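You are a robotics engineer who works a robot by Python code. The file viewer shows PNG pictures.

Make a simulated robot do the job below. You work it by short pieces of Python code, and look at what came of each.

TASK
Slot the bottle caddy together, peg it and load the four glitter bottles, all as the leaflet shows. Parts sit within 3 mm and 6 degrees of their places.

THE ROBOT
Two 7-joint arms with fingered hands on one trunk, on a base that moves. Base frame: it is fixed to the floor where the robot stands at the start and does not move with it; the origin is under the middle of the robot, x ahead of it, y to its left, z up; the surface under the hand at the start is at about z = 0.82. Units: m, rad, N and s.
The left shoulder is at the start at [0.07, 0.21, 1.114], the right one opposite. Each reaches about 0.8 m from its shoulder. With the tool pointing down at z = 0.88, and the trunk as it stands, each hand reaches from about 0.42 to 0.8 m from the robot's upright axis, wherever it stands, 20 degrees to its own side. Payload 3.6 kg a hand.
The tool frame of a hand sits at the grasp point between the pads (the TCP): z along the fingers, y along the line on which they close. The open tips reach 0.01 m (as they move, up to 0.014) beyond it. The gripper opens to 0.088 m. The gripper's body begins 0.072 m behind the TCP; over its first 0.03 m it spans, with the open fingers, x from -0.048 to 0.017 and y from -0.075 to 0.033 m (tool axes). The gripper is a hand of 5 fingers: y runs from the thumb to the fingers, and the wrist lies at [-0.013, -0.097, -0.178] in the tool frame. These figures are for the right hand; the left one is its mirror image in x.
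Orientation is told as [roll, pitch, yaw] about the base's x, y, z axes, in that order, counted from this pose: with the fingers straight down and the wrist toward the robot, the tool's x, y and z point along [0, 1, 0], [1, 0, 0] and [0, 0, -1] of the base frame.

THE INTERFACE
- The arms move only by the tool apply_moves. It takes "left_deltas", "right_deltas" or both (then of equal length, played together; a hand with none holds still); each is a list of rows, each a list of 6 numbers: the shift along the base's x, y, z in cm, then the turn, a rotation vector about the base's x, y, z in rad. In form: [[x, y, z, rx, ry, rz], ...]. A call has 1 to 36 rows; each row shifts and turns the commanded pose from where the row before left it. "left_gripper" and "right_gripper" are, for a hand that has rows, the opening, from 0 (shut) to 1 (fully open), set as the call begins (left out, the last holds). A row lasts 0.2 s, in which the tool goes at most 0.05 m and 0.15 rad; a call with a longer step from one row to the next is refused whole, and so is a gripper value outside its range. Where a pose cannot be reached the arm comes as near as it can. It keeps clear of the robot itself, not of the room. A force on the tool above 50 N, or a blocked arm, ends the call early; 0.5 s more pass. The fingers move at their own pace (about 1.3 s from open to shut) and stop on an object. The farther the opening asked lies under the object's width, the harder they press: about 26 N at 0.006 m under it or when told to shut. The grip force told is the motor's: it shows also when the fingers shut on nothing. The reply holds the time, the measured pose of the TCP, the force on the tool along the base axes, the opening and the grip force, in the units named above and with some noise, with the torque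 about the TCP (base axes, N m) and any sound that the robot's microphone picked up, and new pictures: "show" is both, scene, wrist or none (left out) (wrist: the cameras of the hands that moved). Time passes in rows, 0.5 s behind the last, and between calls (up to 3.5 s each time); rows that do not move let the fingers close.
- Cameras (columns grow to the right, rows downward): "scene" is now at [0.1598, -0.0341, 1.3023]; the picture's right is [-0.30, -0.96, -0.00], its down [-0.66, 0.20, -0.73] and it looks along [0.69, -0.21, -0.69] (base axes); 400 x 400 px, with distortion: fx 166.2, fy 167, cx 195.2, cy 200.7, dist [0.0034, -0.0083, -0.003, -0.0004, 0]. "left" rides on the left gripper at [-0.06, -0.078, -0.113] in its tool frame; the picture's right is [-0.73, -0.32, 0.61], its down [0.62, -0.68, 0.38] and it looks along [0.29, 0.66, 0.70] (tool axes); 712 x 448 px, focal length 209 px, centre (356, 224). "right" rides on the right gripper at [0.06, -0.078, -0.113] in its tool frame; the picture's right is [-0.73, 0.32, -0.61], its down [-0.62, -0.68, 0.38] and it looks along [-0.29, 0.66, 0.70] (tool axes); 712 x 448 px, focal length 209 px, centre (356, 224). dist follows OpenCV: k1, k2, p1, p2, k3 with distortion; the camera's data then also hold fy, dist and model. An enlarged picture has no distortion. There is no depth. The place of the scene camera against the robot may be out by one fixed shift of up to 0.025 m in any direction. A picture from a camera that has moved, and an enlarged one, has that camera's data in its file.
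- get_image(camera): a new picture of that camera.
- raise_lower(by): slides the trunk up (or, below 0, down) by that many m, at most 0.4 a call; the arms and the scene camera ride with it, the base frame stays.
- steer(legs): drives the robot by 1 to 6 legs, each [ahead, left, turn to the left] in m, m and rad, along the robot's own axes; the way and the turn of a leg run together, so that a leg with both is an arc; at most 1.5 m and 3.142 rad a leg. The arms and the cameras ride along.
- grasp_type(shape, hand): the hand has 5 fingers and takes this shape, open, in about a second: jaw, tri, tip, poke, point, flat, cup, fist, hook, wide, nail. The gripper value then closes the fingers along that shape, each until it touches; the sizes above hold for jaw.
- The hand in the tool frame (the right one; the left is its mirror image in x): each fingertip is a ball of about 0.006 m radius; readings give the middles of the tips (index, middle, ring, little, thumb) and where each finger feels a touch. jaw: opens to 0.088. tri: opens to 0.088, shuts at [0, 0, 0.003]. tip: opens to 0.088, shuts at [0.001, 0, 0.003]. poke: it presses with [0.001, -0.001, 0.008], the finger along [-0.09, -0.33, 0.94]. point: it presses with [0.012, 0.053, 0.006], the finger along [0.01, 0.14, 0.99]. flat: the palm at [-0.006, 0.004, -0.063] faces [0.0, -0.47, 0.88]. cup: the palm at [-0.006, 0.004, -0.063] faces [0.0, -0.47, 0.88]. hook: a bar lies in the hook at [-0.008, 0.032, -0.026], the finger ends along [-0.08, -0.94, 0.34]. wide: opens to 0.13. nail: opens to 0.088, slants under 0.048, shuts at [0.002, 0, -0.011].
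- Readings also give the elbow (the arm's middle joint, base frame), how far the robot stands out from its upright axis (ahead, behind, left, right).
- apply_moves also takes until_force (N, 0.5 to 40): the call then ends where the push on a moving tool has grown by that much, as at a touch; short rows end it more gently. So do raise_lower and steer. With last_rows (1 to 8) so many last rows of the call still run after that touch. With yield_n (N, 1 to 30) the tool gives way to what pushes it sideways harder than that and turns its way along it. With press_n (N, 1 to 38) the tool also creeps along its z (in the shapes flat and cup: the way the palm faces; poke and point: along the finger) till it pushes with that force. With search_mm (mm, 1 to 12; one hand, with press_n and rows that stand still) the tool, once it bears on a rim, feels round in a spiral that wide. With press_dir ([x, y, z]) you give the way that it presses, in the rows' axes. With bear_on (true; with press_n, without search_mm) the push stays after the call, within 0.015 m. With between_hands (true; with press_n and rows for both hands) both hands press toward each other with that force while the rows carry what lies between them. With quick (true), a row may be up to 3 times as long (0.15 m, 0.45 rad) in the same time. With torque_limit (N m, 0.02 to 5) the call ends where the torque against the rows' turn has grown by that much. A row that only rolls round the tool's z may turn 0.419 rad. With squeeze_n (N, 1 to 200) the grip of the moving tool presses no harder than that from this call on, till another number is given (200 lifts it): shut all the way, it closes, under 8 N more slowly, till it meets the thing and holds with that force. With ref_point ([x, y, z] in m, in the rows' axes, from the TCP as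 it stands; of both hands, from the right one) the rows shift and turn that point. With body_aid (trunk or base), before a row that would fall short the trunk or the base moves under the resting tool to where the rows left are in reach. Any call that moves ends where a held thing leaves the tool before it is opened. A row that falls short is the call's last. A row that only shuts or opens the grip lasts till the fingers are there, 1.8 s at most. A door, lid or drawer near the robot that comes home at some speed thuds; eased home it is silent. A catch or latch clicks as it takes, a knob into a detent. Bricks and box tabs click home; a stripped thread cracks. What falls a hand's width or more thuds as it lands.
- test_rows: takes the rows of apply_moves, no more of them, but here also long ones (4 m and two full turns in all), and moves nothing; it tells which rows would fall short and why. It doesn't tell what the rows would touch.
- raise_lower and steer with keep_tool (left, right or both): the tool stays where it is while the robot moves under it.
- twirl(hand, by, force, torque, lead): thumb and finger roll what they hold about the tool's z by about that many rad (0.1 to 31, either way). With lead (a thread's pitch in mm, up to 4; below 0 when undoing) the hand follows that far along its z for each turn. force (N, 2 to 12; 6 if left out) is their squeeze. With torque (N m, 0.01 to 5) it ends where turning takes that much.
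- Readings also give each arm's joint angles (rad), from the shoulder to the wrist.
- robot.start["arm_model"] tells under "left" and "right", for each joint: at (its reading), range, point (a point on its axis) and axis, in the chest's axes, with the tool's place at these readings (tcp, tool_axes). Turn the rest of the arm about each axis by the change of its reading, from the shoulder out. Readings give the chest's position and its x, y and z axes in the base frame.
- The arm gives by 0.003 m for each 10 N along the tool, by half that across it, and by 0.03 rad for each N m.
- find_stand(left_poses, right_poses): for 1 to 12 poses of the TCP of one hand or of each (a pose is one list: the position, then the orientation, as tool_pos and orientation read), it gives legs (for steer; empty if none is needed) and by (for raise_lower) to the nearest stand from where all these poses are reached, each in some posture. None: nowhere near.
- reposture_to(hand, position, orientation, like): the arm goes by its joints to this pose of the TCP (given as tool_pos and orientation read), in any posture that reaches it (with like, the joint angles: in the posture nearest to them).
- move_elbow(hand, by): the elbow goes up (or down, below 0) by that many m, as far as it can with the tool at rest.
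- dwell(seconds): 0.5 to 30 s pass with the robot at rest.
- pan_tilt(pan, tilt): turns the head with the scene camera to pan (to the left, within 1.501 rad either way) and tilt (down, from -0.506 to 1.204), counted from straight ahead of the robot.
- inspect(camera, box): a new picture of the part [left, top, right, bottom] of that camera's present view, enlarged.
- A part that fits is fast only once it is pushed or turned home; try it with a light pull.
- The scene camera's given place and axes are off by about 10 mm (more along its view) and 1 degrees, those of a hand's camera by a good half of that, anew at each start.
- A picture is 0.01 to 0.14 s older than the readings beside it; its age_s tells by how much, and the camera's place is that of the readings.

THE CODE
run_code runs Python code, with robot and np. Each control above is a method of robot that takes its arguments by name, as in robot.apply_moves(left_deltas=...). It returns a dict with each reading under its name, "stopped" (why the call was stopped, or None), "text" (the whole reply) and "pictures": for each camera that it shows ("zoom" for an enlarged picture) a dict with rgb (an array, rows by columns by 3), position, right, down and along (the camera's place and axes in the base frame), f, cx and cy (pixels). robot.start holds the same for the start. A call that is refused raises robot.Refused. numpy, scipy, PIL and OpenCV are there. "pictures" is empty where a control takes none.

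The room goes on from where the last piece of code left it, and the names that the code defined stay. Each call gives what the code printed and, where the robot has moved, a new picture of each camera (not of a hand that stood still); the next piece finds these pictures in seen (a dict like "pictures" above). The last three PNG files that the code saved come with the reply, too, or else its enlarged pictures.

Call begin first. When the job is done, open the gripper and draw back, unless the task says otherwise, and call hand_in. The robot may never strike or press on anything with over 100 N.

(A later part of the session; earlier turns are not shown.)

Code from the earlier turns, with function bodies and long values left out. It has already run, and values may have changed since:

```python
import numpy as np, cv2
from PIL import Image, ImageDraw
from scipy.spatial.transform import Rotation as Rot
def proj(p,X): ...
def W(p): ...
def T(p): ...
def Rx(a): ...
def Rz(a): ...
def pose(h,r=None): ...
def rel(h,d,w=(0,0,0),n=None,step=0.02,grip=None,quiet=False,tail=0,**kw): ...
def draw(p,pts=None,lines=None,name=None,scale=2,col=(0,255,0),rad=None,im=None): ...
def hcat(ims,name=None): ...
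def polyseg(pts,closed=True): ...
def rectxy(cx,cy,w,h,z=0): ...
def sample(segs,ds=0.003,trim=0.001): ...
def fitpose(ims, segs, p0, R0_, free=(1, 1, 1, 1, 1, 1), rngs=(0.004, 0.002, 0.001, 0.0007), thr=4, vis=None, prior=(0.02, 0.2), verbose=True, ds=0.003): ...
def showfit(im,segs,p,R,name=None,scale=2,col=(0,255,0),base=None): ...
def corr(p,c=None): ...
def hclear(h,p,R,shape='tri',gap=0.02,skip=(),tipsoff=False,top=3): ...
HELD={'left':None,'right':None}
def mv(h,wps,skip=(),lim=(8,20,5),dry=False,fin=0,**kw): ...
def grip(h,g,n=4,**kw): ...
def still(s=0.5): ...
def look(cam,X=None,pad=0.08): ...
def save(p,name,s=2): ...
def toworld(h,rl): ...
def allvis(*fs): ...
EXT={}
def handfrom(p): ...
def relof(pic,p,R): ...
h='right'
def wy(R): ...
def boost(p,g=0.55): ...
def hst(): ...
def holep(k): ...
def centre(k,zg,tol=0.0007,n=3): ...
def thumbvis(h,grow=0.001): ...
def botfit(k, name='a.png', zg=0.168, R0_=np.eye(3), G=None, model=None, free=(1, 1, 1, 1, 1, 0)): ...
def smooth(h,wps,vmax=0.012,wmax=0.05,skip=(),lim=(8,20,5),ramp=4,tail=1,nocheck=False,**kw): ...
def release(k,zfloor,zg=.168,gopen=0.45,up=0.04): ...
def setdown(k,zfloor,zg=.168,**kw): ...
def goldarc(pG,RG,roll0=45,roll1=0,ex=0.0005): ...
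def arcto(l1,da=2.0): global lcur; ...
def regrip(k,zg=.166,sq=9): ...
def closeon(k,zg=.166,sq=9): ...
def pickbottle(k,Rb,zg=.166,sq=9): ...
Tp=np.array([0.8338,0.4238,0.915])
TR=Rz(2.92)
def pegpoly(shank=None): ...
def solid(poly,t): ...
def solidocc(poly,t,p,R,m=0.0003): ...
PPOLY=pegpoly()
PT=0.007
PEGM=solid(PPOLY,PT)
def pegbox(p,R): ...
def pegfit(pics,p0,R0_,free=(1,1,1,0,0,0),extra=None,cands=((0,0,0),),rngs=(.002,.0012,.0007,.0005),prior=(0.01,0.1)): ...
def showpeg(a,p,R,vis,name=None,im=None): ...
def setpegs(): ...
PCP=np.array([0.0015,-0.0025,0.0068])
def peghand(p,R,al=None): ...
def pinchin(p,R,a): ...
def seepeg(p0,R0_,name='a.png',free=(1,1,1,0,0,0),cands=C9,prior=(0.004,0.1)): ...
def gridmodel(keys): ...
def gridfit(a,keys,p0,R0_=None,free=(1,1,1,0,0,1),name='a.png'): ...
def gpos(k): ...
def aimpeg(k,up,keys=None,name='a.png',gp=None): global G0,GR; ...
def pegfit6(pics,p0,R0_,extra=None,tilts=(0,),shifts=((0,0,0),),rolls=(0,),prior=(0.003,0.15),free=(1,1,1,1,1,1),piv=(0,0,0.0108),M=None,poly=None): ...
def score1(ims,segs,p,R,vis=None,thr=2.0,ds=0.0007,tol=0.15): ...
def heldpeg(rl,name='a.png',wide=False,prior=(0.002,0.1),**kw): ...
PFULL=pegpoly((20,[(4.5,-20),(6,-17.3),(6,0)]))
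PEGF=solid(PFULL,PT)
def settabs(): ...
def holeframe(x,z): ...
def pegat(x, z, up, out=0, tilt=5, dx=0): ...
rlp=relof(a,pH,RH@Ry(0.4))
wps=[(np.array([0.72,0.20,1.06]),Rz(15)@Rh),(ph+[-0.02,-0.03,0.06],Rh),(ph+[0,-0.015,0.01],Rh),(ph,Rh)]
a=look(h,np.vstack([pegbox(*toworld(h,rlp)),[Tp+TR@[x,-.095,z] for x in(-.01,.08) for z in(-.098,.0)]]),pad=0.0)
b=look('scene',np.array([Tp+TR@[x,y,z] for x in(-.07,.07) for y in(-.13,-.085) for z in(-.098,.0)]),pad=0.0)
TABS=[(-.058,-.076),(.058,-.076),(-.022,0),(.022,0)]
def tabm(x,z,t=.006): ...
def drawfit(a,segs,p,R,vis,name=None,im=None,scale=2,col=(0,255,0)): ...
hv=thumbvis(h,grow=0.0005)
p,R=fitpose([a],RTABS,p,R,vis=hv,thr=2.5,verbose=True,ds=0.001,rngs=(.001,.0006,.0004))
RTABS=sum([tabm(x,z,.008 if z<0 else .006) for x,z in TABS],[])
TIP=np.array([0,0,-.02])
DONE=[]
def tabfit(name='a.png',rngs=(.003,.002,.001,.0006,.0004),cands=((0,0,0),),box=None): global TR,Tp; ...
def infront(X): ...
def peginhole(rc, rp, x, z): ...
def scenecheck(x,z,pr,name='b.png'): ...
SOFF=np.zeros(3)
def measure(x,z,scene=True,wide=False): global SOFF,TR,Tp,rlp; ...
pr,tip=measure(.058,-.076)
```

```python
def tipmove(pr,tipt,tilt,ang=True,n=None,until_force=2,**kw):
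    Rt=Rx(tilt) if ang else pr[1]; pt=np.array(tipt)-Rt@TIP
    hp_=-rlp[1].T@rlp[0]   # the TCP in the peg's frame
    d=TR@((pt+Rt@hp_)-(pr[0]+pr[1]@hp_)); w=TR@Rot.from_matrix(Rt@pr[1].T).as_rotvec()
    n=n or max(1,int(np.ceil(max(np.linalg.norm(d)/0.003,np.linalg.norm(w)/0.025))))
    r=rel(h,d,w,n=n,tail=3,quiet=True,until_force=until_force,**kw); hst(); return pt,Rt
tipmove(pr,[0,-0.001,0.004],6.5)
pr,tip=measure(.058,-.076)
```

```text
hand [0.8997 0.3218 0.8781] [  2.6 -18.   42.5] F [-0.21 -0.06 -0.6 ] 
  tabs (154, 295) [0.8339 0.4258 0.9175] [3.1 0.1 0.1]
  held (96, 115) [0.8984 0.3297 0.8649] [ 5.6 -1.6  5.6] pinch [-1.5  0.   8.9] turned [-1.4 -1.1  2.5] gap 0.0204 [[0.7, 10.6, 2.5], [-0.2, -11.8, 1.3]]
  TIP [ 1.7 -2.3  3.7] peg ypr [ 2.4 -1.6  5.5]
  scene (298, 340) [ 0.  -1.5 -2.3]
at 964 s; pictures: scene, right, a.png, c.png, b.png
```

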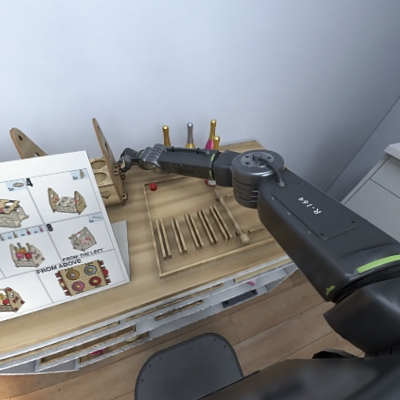

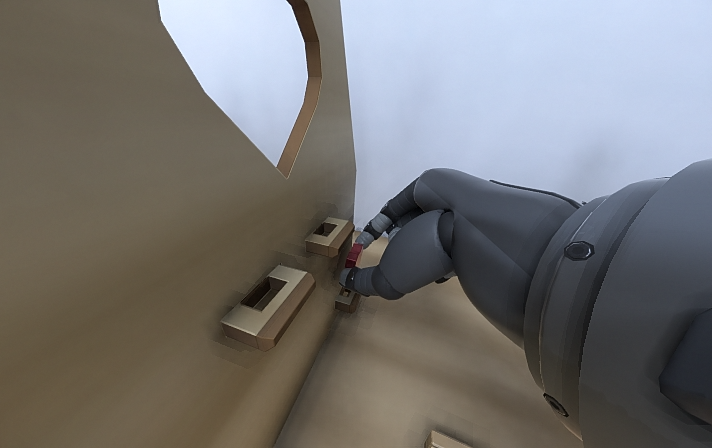

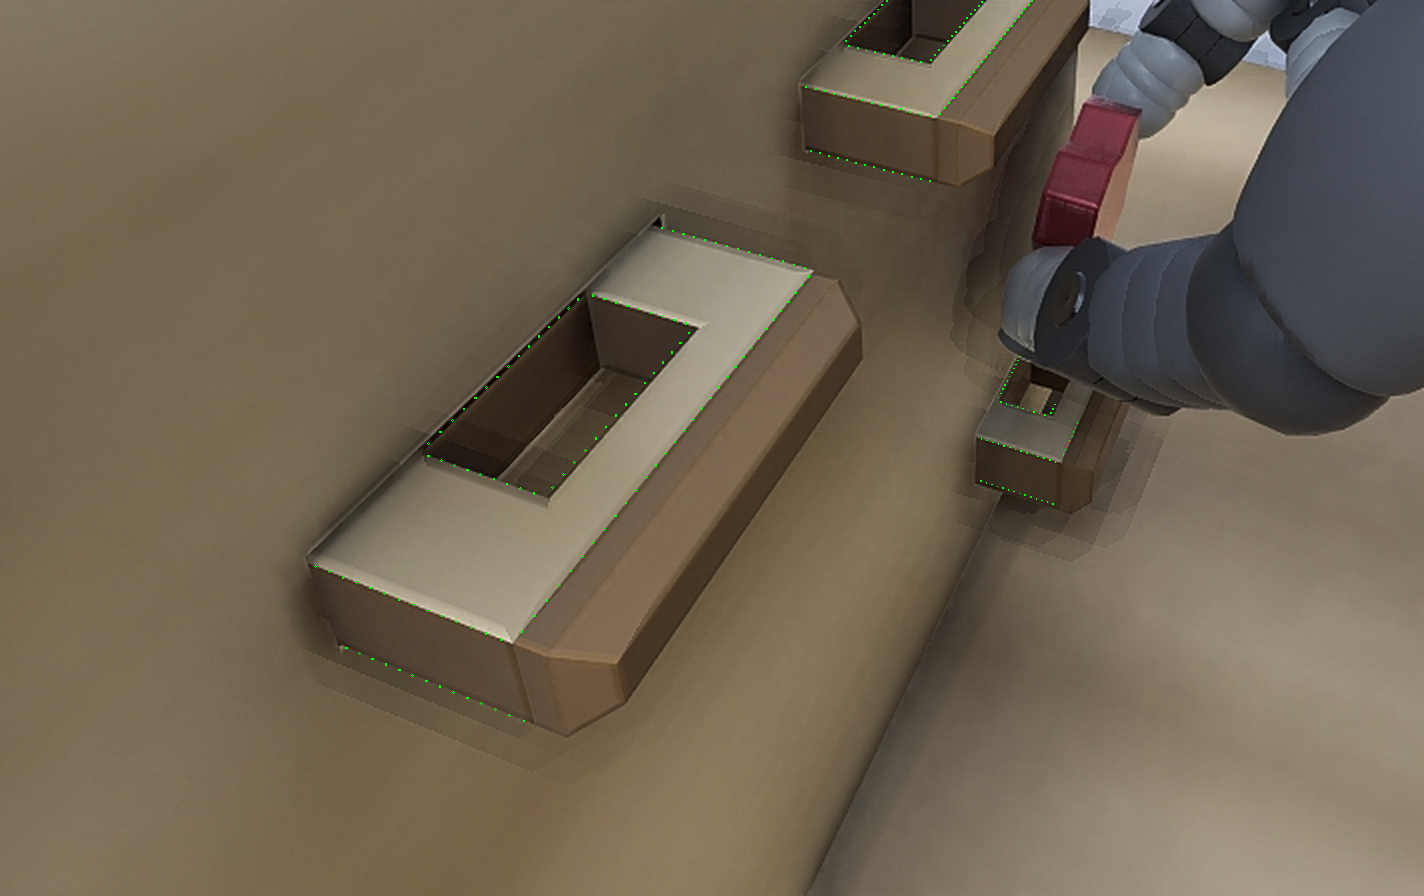

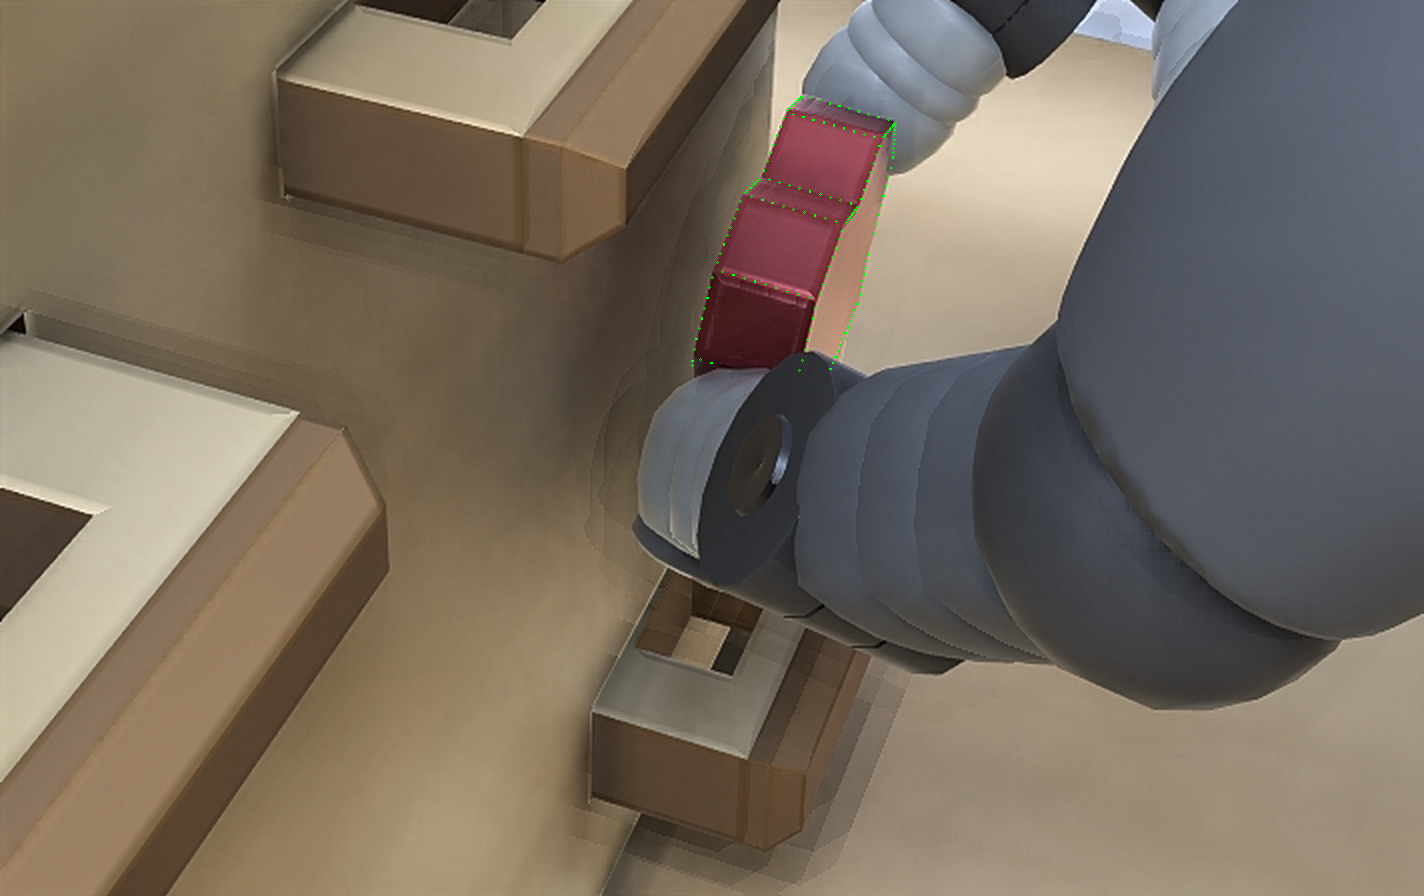

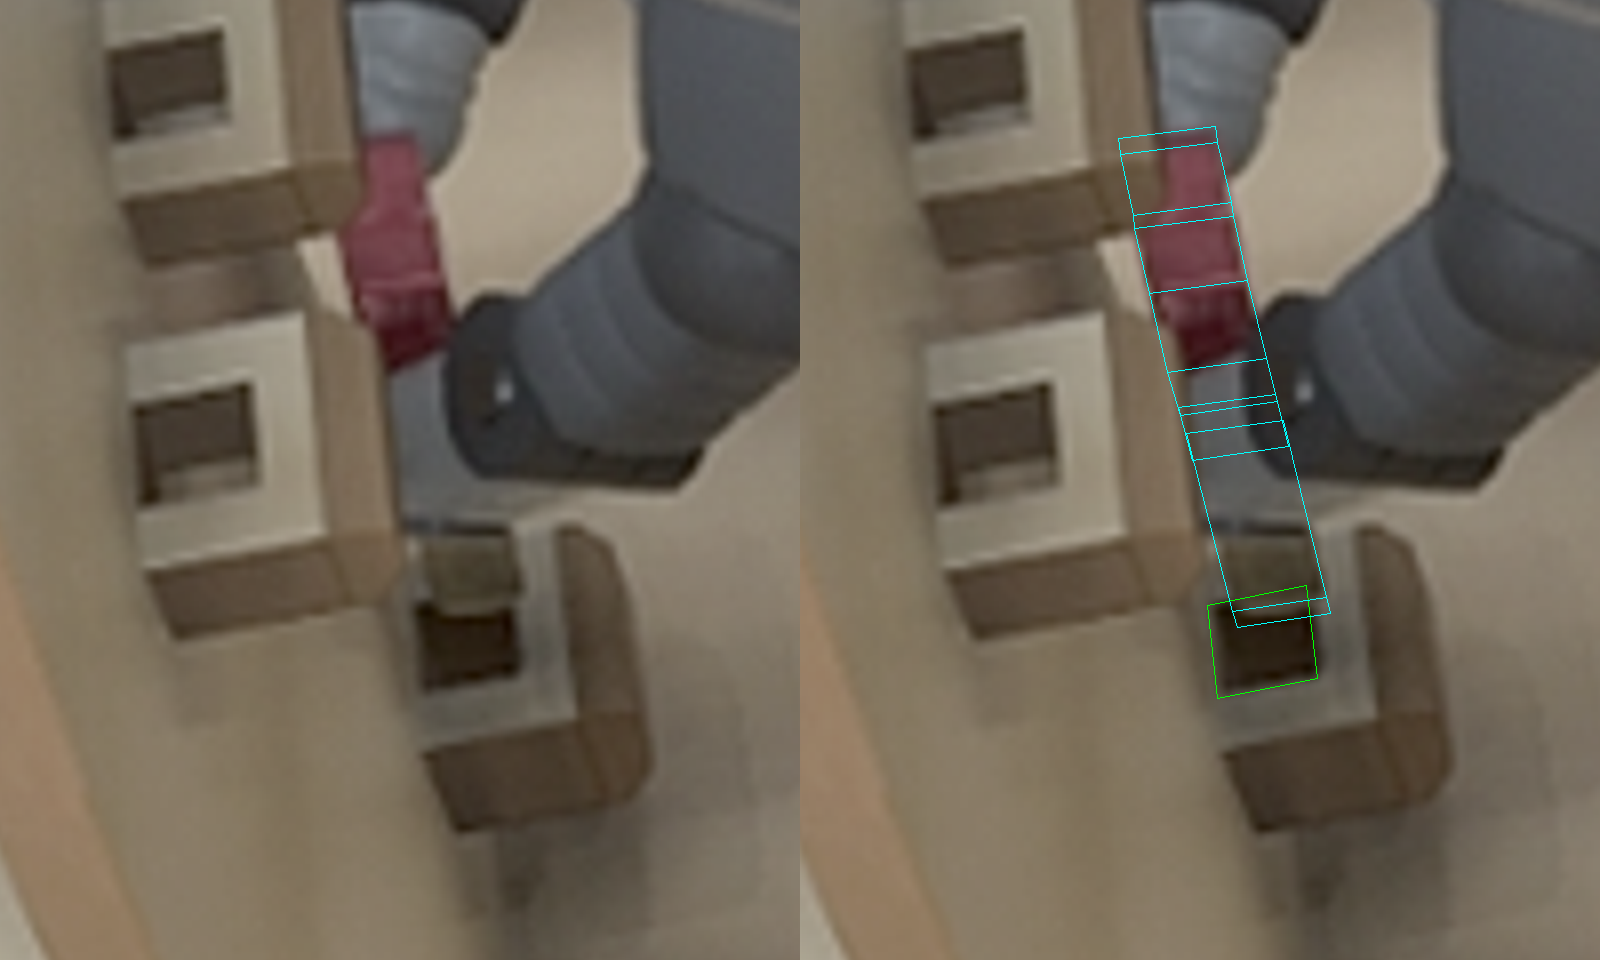

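```python
print(hclear(h,*pose(h),'tip',0.02,tipsoff=True,top=4))
pr=tipmove(pr,[0,-0.0006,0.0015],5.5)
pr=tipmove(pr,[0,-0.0001,-0.005],5.5,n=6)
pr,tip=measure(.058,-.076)
```

```text
[(9, 'ER', 22), (10, 'tab3R', 14), (15, 'caddy', 22), (29, 'tab2R', 14)]
  hand [0.8974 0.3253 0.8765] [  0.4 -16.3  42.3] F [0.21 0.27 0.18] 
  hand [0.8988 0.3249 0.8696] [  0.4 -16.4  42.3] F [ 0.57 -0.38  0.02] 
  tabs (177, 275) [0.8345 0.4255 0.9144] [ 3.1  0.2 -0.2]
  held (84, 101) [0.8966 0.3317 0.8545] [2.7 0.  5.9] pinch [-1.5 -0.1  8.7] turned [ 0.5 -0.2 -0.6] gap 0.0207 [[0.0, 12.6, 3.7], [0.5, -12.6, 2.0]]
  TIP [-0.7  0.7 -3.9] peg ypr [-0.4 -0.1  6.1]
  scene (279, 340) [ 0.  -1.1  0.6]
at 968 s; pictures: scene, right, a.png, c.png, b.png
```

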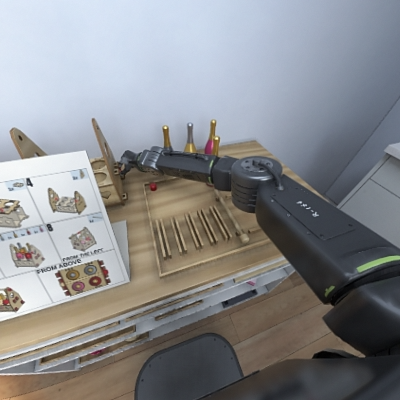

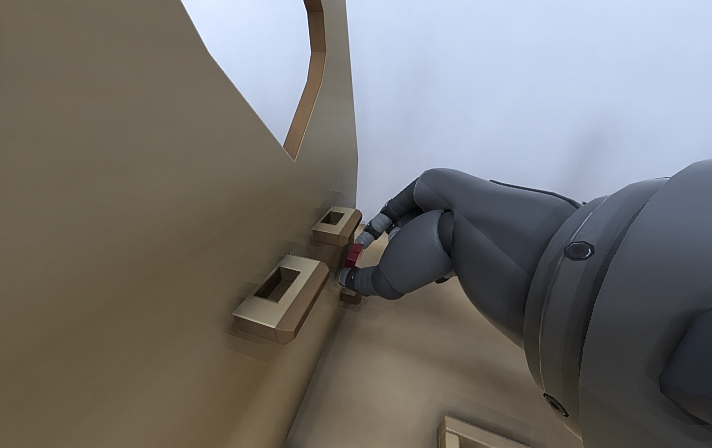

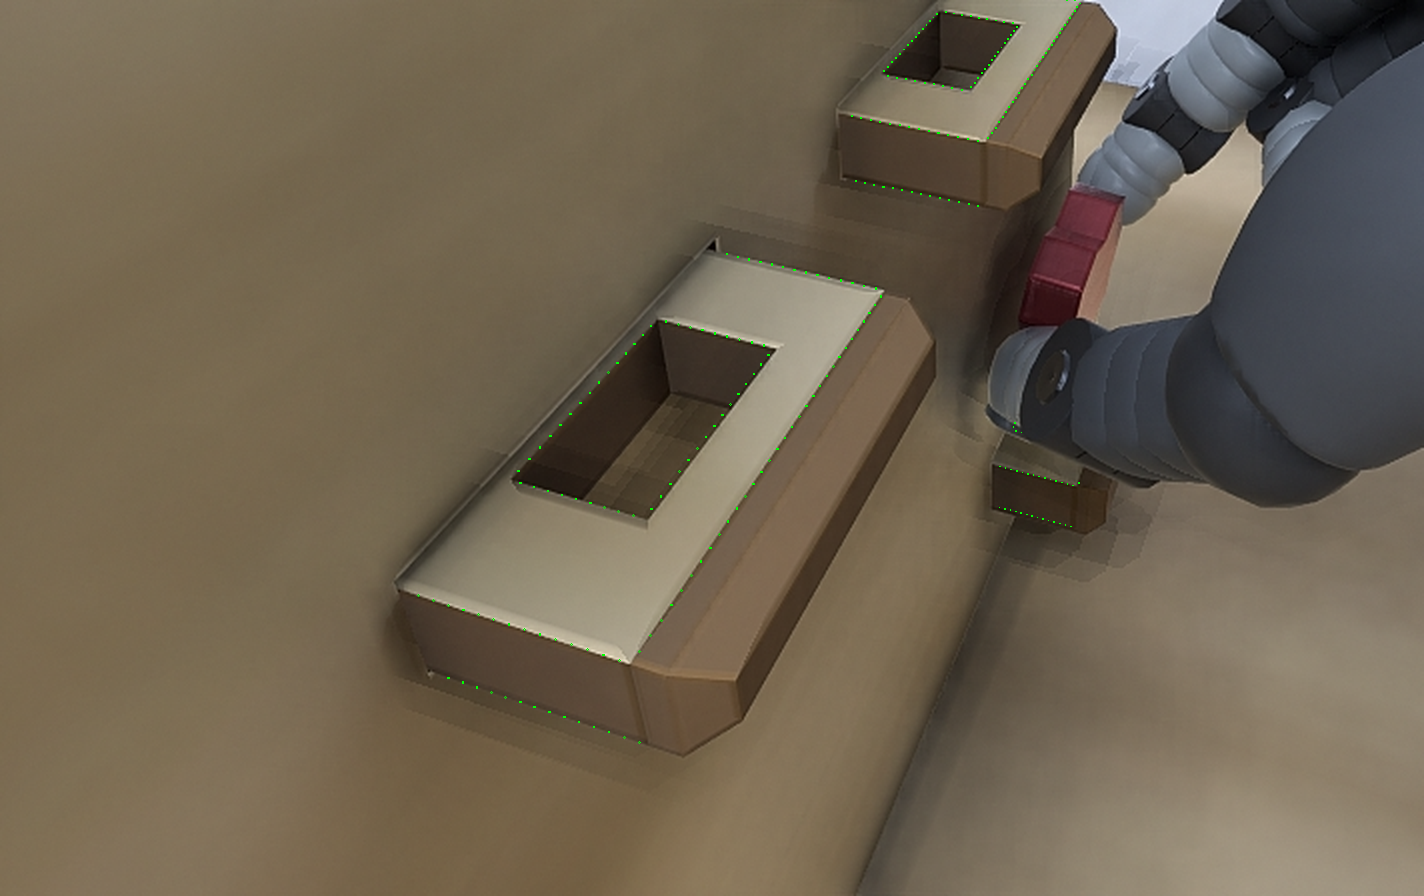

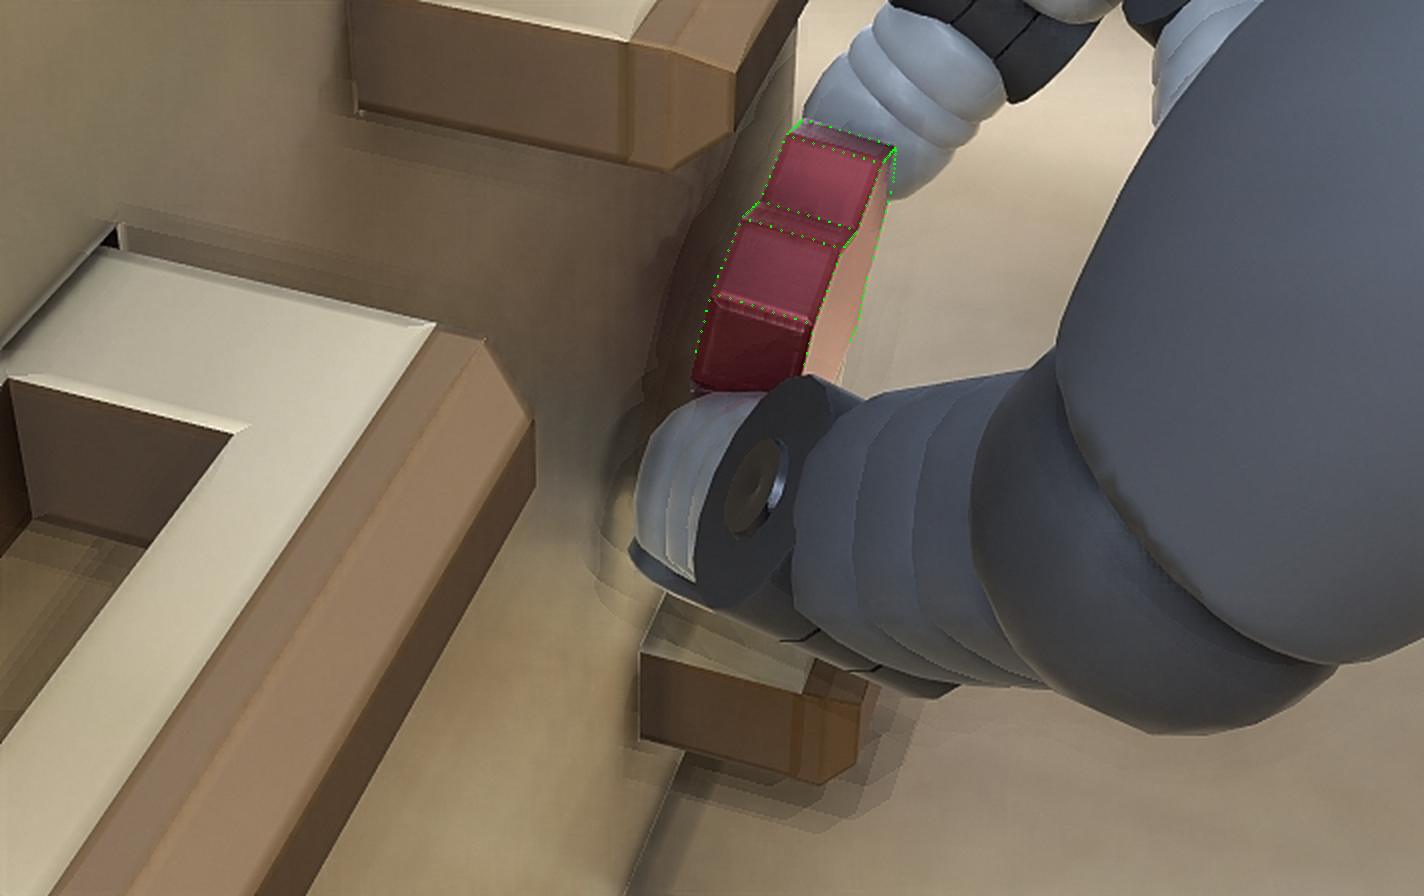

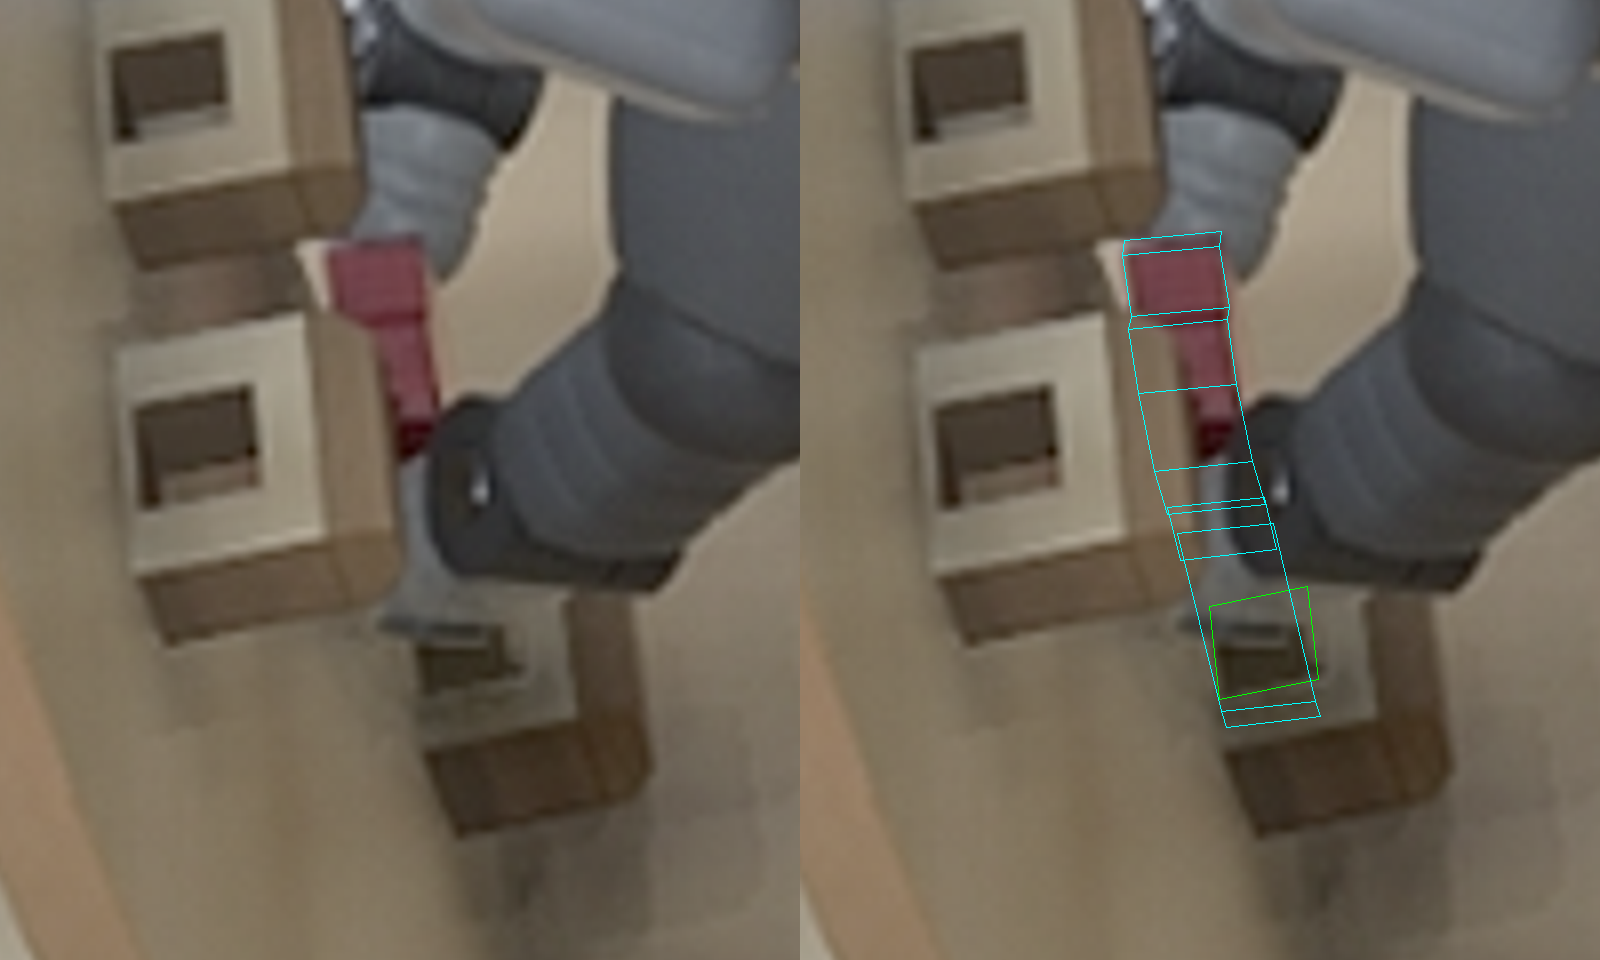

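```python
rel(h,TR@[0.0004,-0.0003,-0.011],n=11,tail=3,until_force=3,quiet=True); hst()
pr,tip=measure(.058,-.076)
```

```text
hand [0.8983 0.3247 0.8603] [  0.5 -16.4  42.3] F [ 0.45 -0.85  2.9 ] 
  tabs (134, 271) [0.8353 0.4259 0.9147] [ 3.   0.2 -0.2]
  held (85, 103) [0.8964 0.3322 0.8462] [3.1 0.6 5.8] pinch [-0.8 -0.1  7.1] turned [-0.2  0.8  0.4] gap 0.0208 [[0.3, 11.5, 2.7], [0.9, -13.7, 4.1]]
  TIP [ -1.9   0.8 -12.6] peg ypr [0.1 0.5 6. ]
  scene (259, 340) [ 0.  -1.3 -0.3]
at 971 s; pictures: scene, right, a.png, c.png, b.png
```

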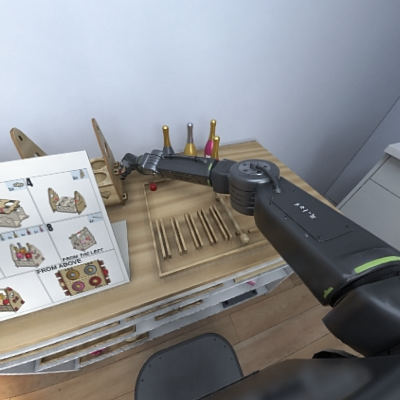

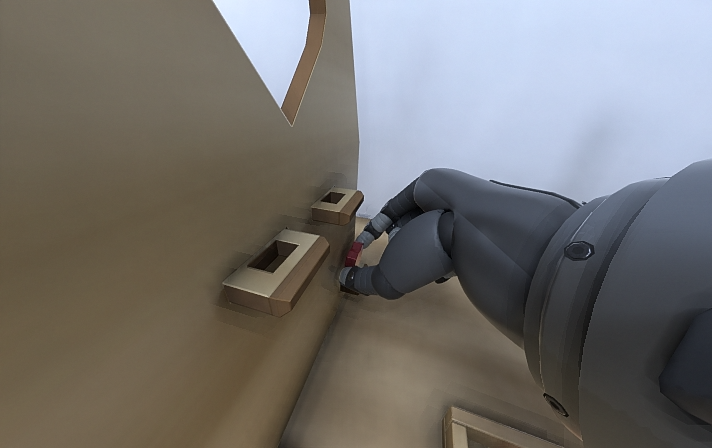

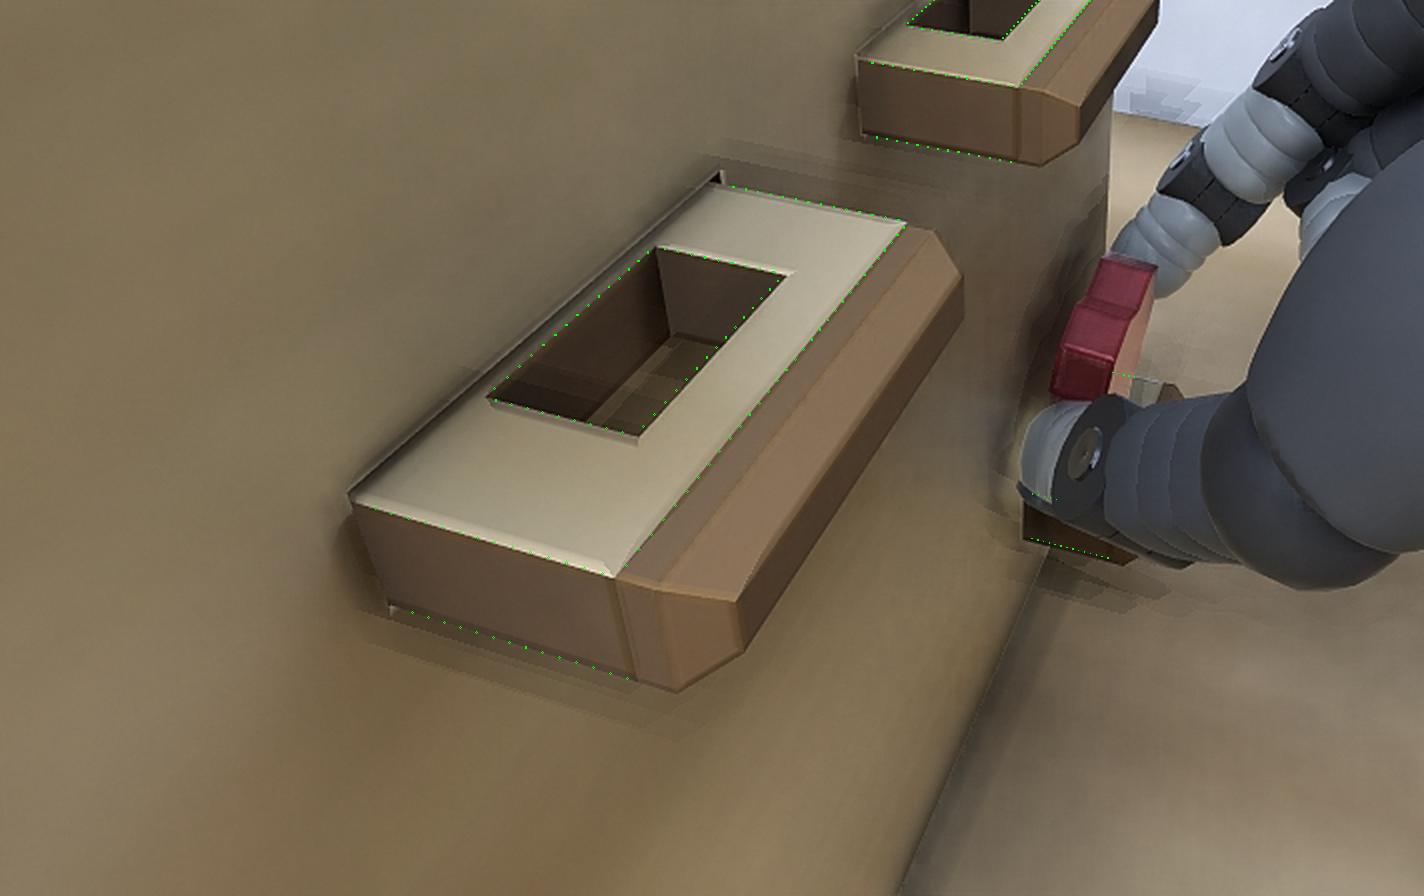

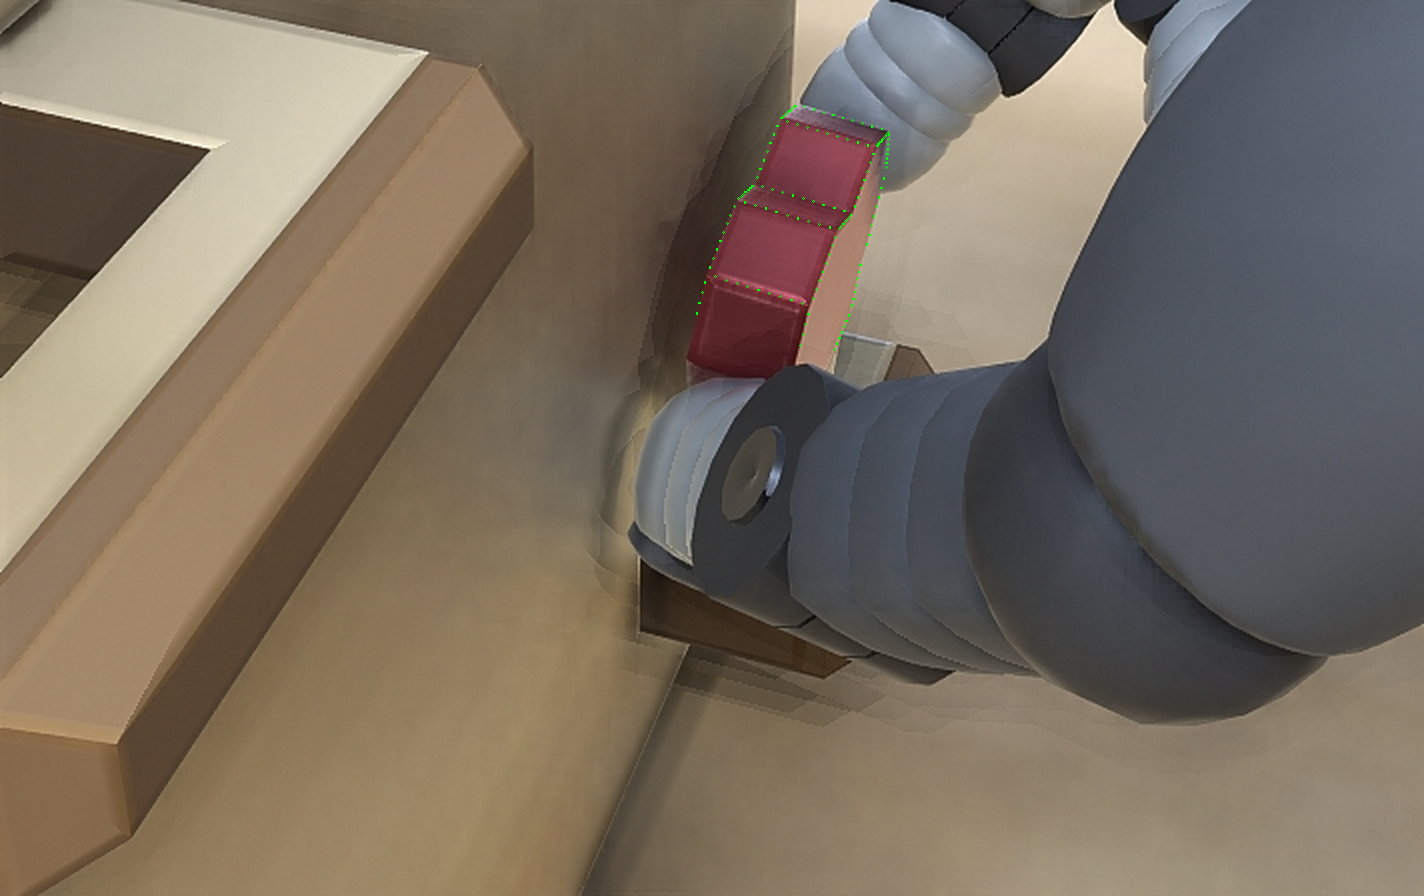

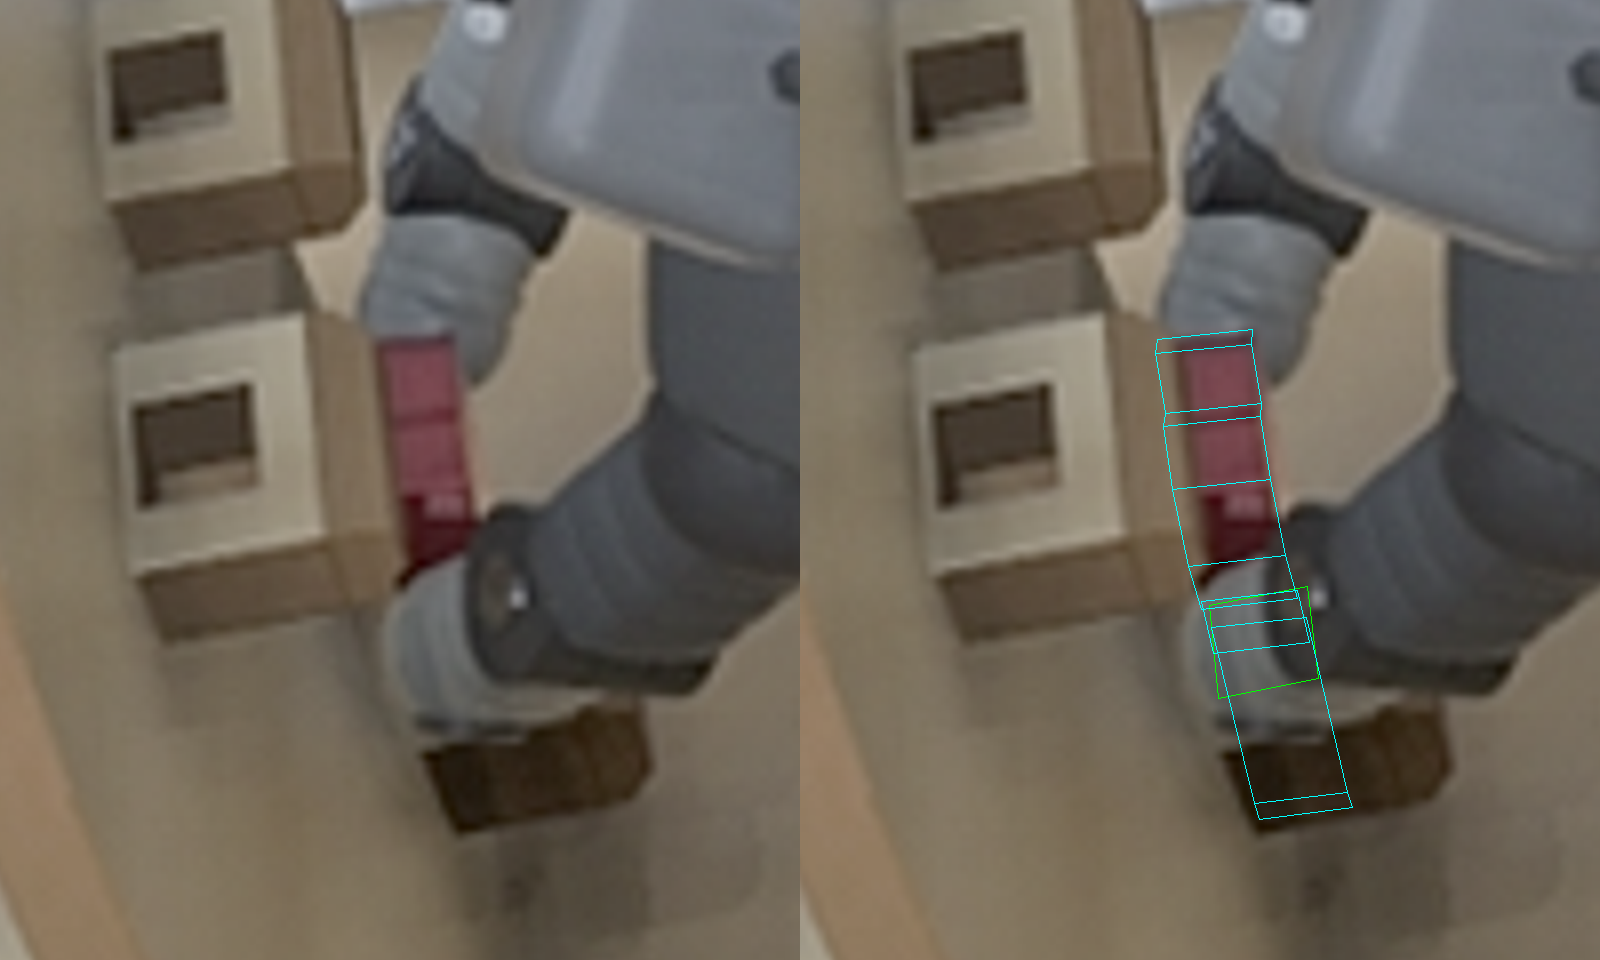

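```python
grip(h,0.36,n=4,quiet=True); hst(); HELD[h]=None
rel(h,TR@[0,-0.010,0.010],n=3,tail=2,until_force=2,quiet=True); hst()
def standing(x,z,up0=0.0,name='c.png',ups=None):
    global Tp,TR
    rc,s,a,(p,R)=tabfit('a.png'); assert s[0]>0.35*s[1]; Tp,TR=p,Rz(wy(R)[0])
    a=look(h,pegbox(Tp+TR@[x,-.0953,z+up0],TR),pad=0.0); hp_,hR_=handfrom(a); c,Rc=hp_+hR_@rc[0],hR_@rc[1]
    ups=ups if ups is not None else [up0+d for d in(-.003,-.0015,0,.0015,.003)]
    s,p,R,vis=pegfit6([a],c+Rc@[x,-.0953,z],Rc,extra=thumbvis(h,grow=0.0003),shifts=[(0,-0.0003,u) for u in ups],rolls=(0,4),prior=(0.001,0.08),free=(1,1,1,1,1,1)) if False else pegslide(a,c+Rc@[x,-.0953,z],Rc,ups)
    if name: showpeg(a,p,R,vis,name)
    pr=(Rc.T@(p-c)-[x,-.0953,z],Rc.T@R); print('  standing',s,(pr[0]*1000).round(1),wy(pr[1]).round(1)); return pr
def pegslide(a,c,Rc,ups):
    best=None
    for u in ups:
        for ro in(0,4):
            R0_=Rc@Rx(ro); p0=c+Rc@[0,0,-.003]+R0_@[0,0,u+.003]
            vis=allvis(solidocc(PPOLY,PT,p0,R0_),thumbvis(h,grow=0.0003))
            try:
                p,R=fitpose([a],PEGM,p0,R0_,free=(0,1,1,0,0,0),vis=vis,thr=2,verbose=False,ds=0.0007,rngs=(.0012,.0007,.0005),prior=(0.003,0.1))
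                p,R=fitpose([a],PEGM,p,R,vis=vis,thr=2,verbose=False,ds=0.0007,rngs=(.0005,.0004),prior=(0.0004,0.04))
            except Exception: continue
            s=score1([a],PEGM,p,R,vis)
            if best is None or s[0]>best[0][0]: best=(s,p,R,vis)
    return best
pr=standing(.058,-.076,0.004,ups=np.arange(0,.0091,.0015)); scenecheck(.058,-.076,pr)
```

```text
hand [0.8979 0.3256 0.8599] [  0.4 -16.4  42.3] F [ 0.28 -0.48  0.52] 
  hand [0.8983 0.3161 0.868 ] [  0.4 -16.3  42.3] F [-0.28 -0.19  0.19] 
  tabs (101, 305) [0.8395 0.4314 0.9113] [3.2 0.1 0.2]
Traceback (most recent call last):
  File "code205", line 24, in <module>
    pr=standing(.058,-.076,0.004,ups=np.arange(0,.0091,.0015)); scenecheck(.058,-.076,pr)
  File "code205", line 5, in standing
    rc,s,a,(p,R)=tabfit('a.png'); assert s[0]>0.35*s[1]; Tp,TR=p,Rz(wy(R)[0])
                                         ^^^^^^^^^^^^^^
AssertionError
at 974 s; pictures: scene, right, a.png
```

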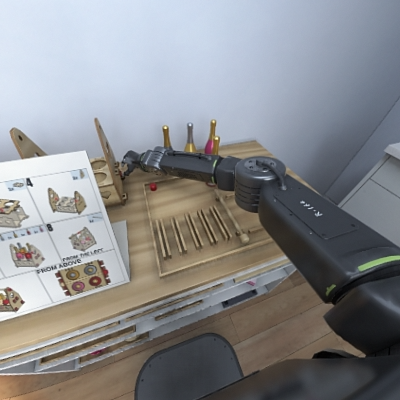

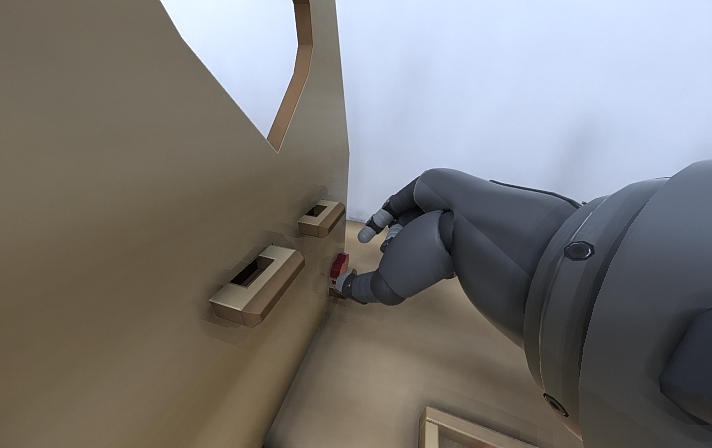

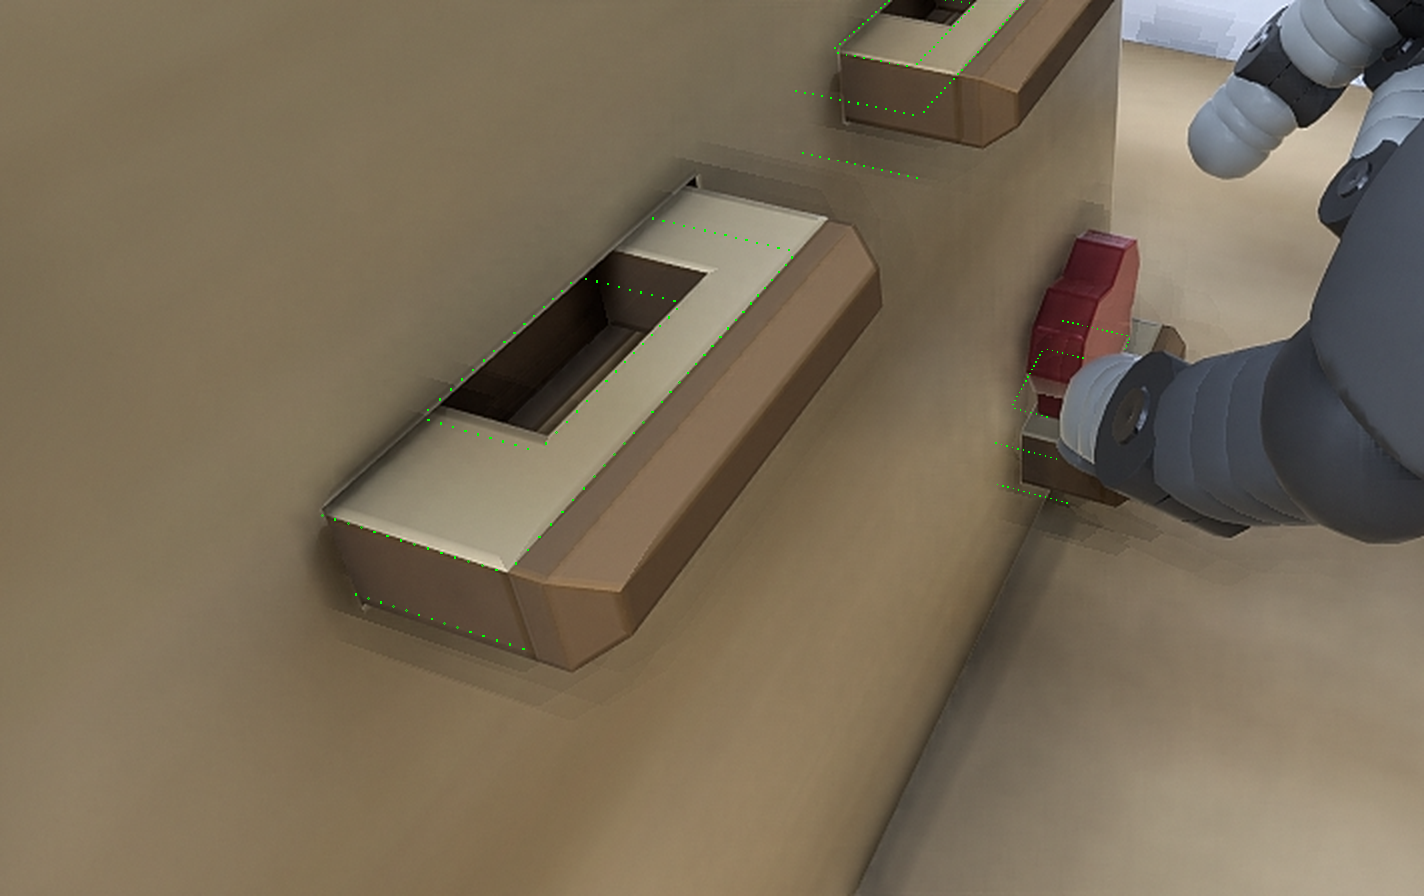

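```python
rel(h,TR@[0,-0.022,0.012],n=3,tail=3,until_force=2,quiet=True); hst()
DONE.append((.058,-.076))
CT=[(0,0,0)]+[(0,dy,dz) for dy in(-.0015,.0015) for dz in(-.0015,.0015)]
def standing(x,z,up0=0.0,name='c.png',ups=None):
    global Tp,TR
    rc,s,a,(p,R)=tabfit('a.png',cands=CT,rngs=(.0015,.001,.0006,.0004)); assert s[0]>0.35*s[1] and np.linalg.norm(p-Tp)<0.005; Tp,TR=p,Rz(wy(R)[0])
    a=look(h,pegbox(Tp+TR@[x,-.0953,z+up0],TR),pad=0.0); hp_,hR_=handfrom(a); c,Rc=hp_+hR_@rc[0],hR_@rc[1]
    ups=ups if ups is not None else [up0+d for d in(-.003,-.0015,0,.0015,.003)]
    s,p,R,vis=pegslide(a,c+Rc@[x,-.0953,z],Rc,ups)
    if name: showpeg(a,p,R,vis,name)
    pr=(Rc.T@(p-c)-[x,-.0953,z],Rc.T@R); print('  standing',s,(pr[0]*1000).round(1),wy(pr[1]).round(1)); return pr
pr=standing(.058,-.076,0.002,ups=np.arange(0,.0061,.0015)); scenecheck(.058,-.076,pr)
```

```text
hand [0.9006 0.2937 0.8802] [  0.4 -16.3  42.3] F [-0.17 -0.2   0.12] 
  tabs (189, 301) [0.8362 0.4265 0.9162] [ 3.1  0.1 -0. ]
  standing (125, 167) [ 0.8 -0.2 -0.1] [ 0.  -1.7  0.7]
  scene (206, 255) [ 0.  -1.6 -2.5]
at 976 s; pictures: scene, right, a.png, c.png, b.png
```

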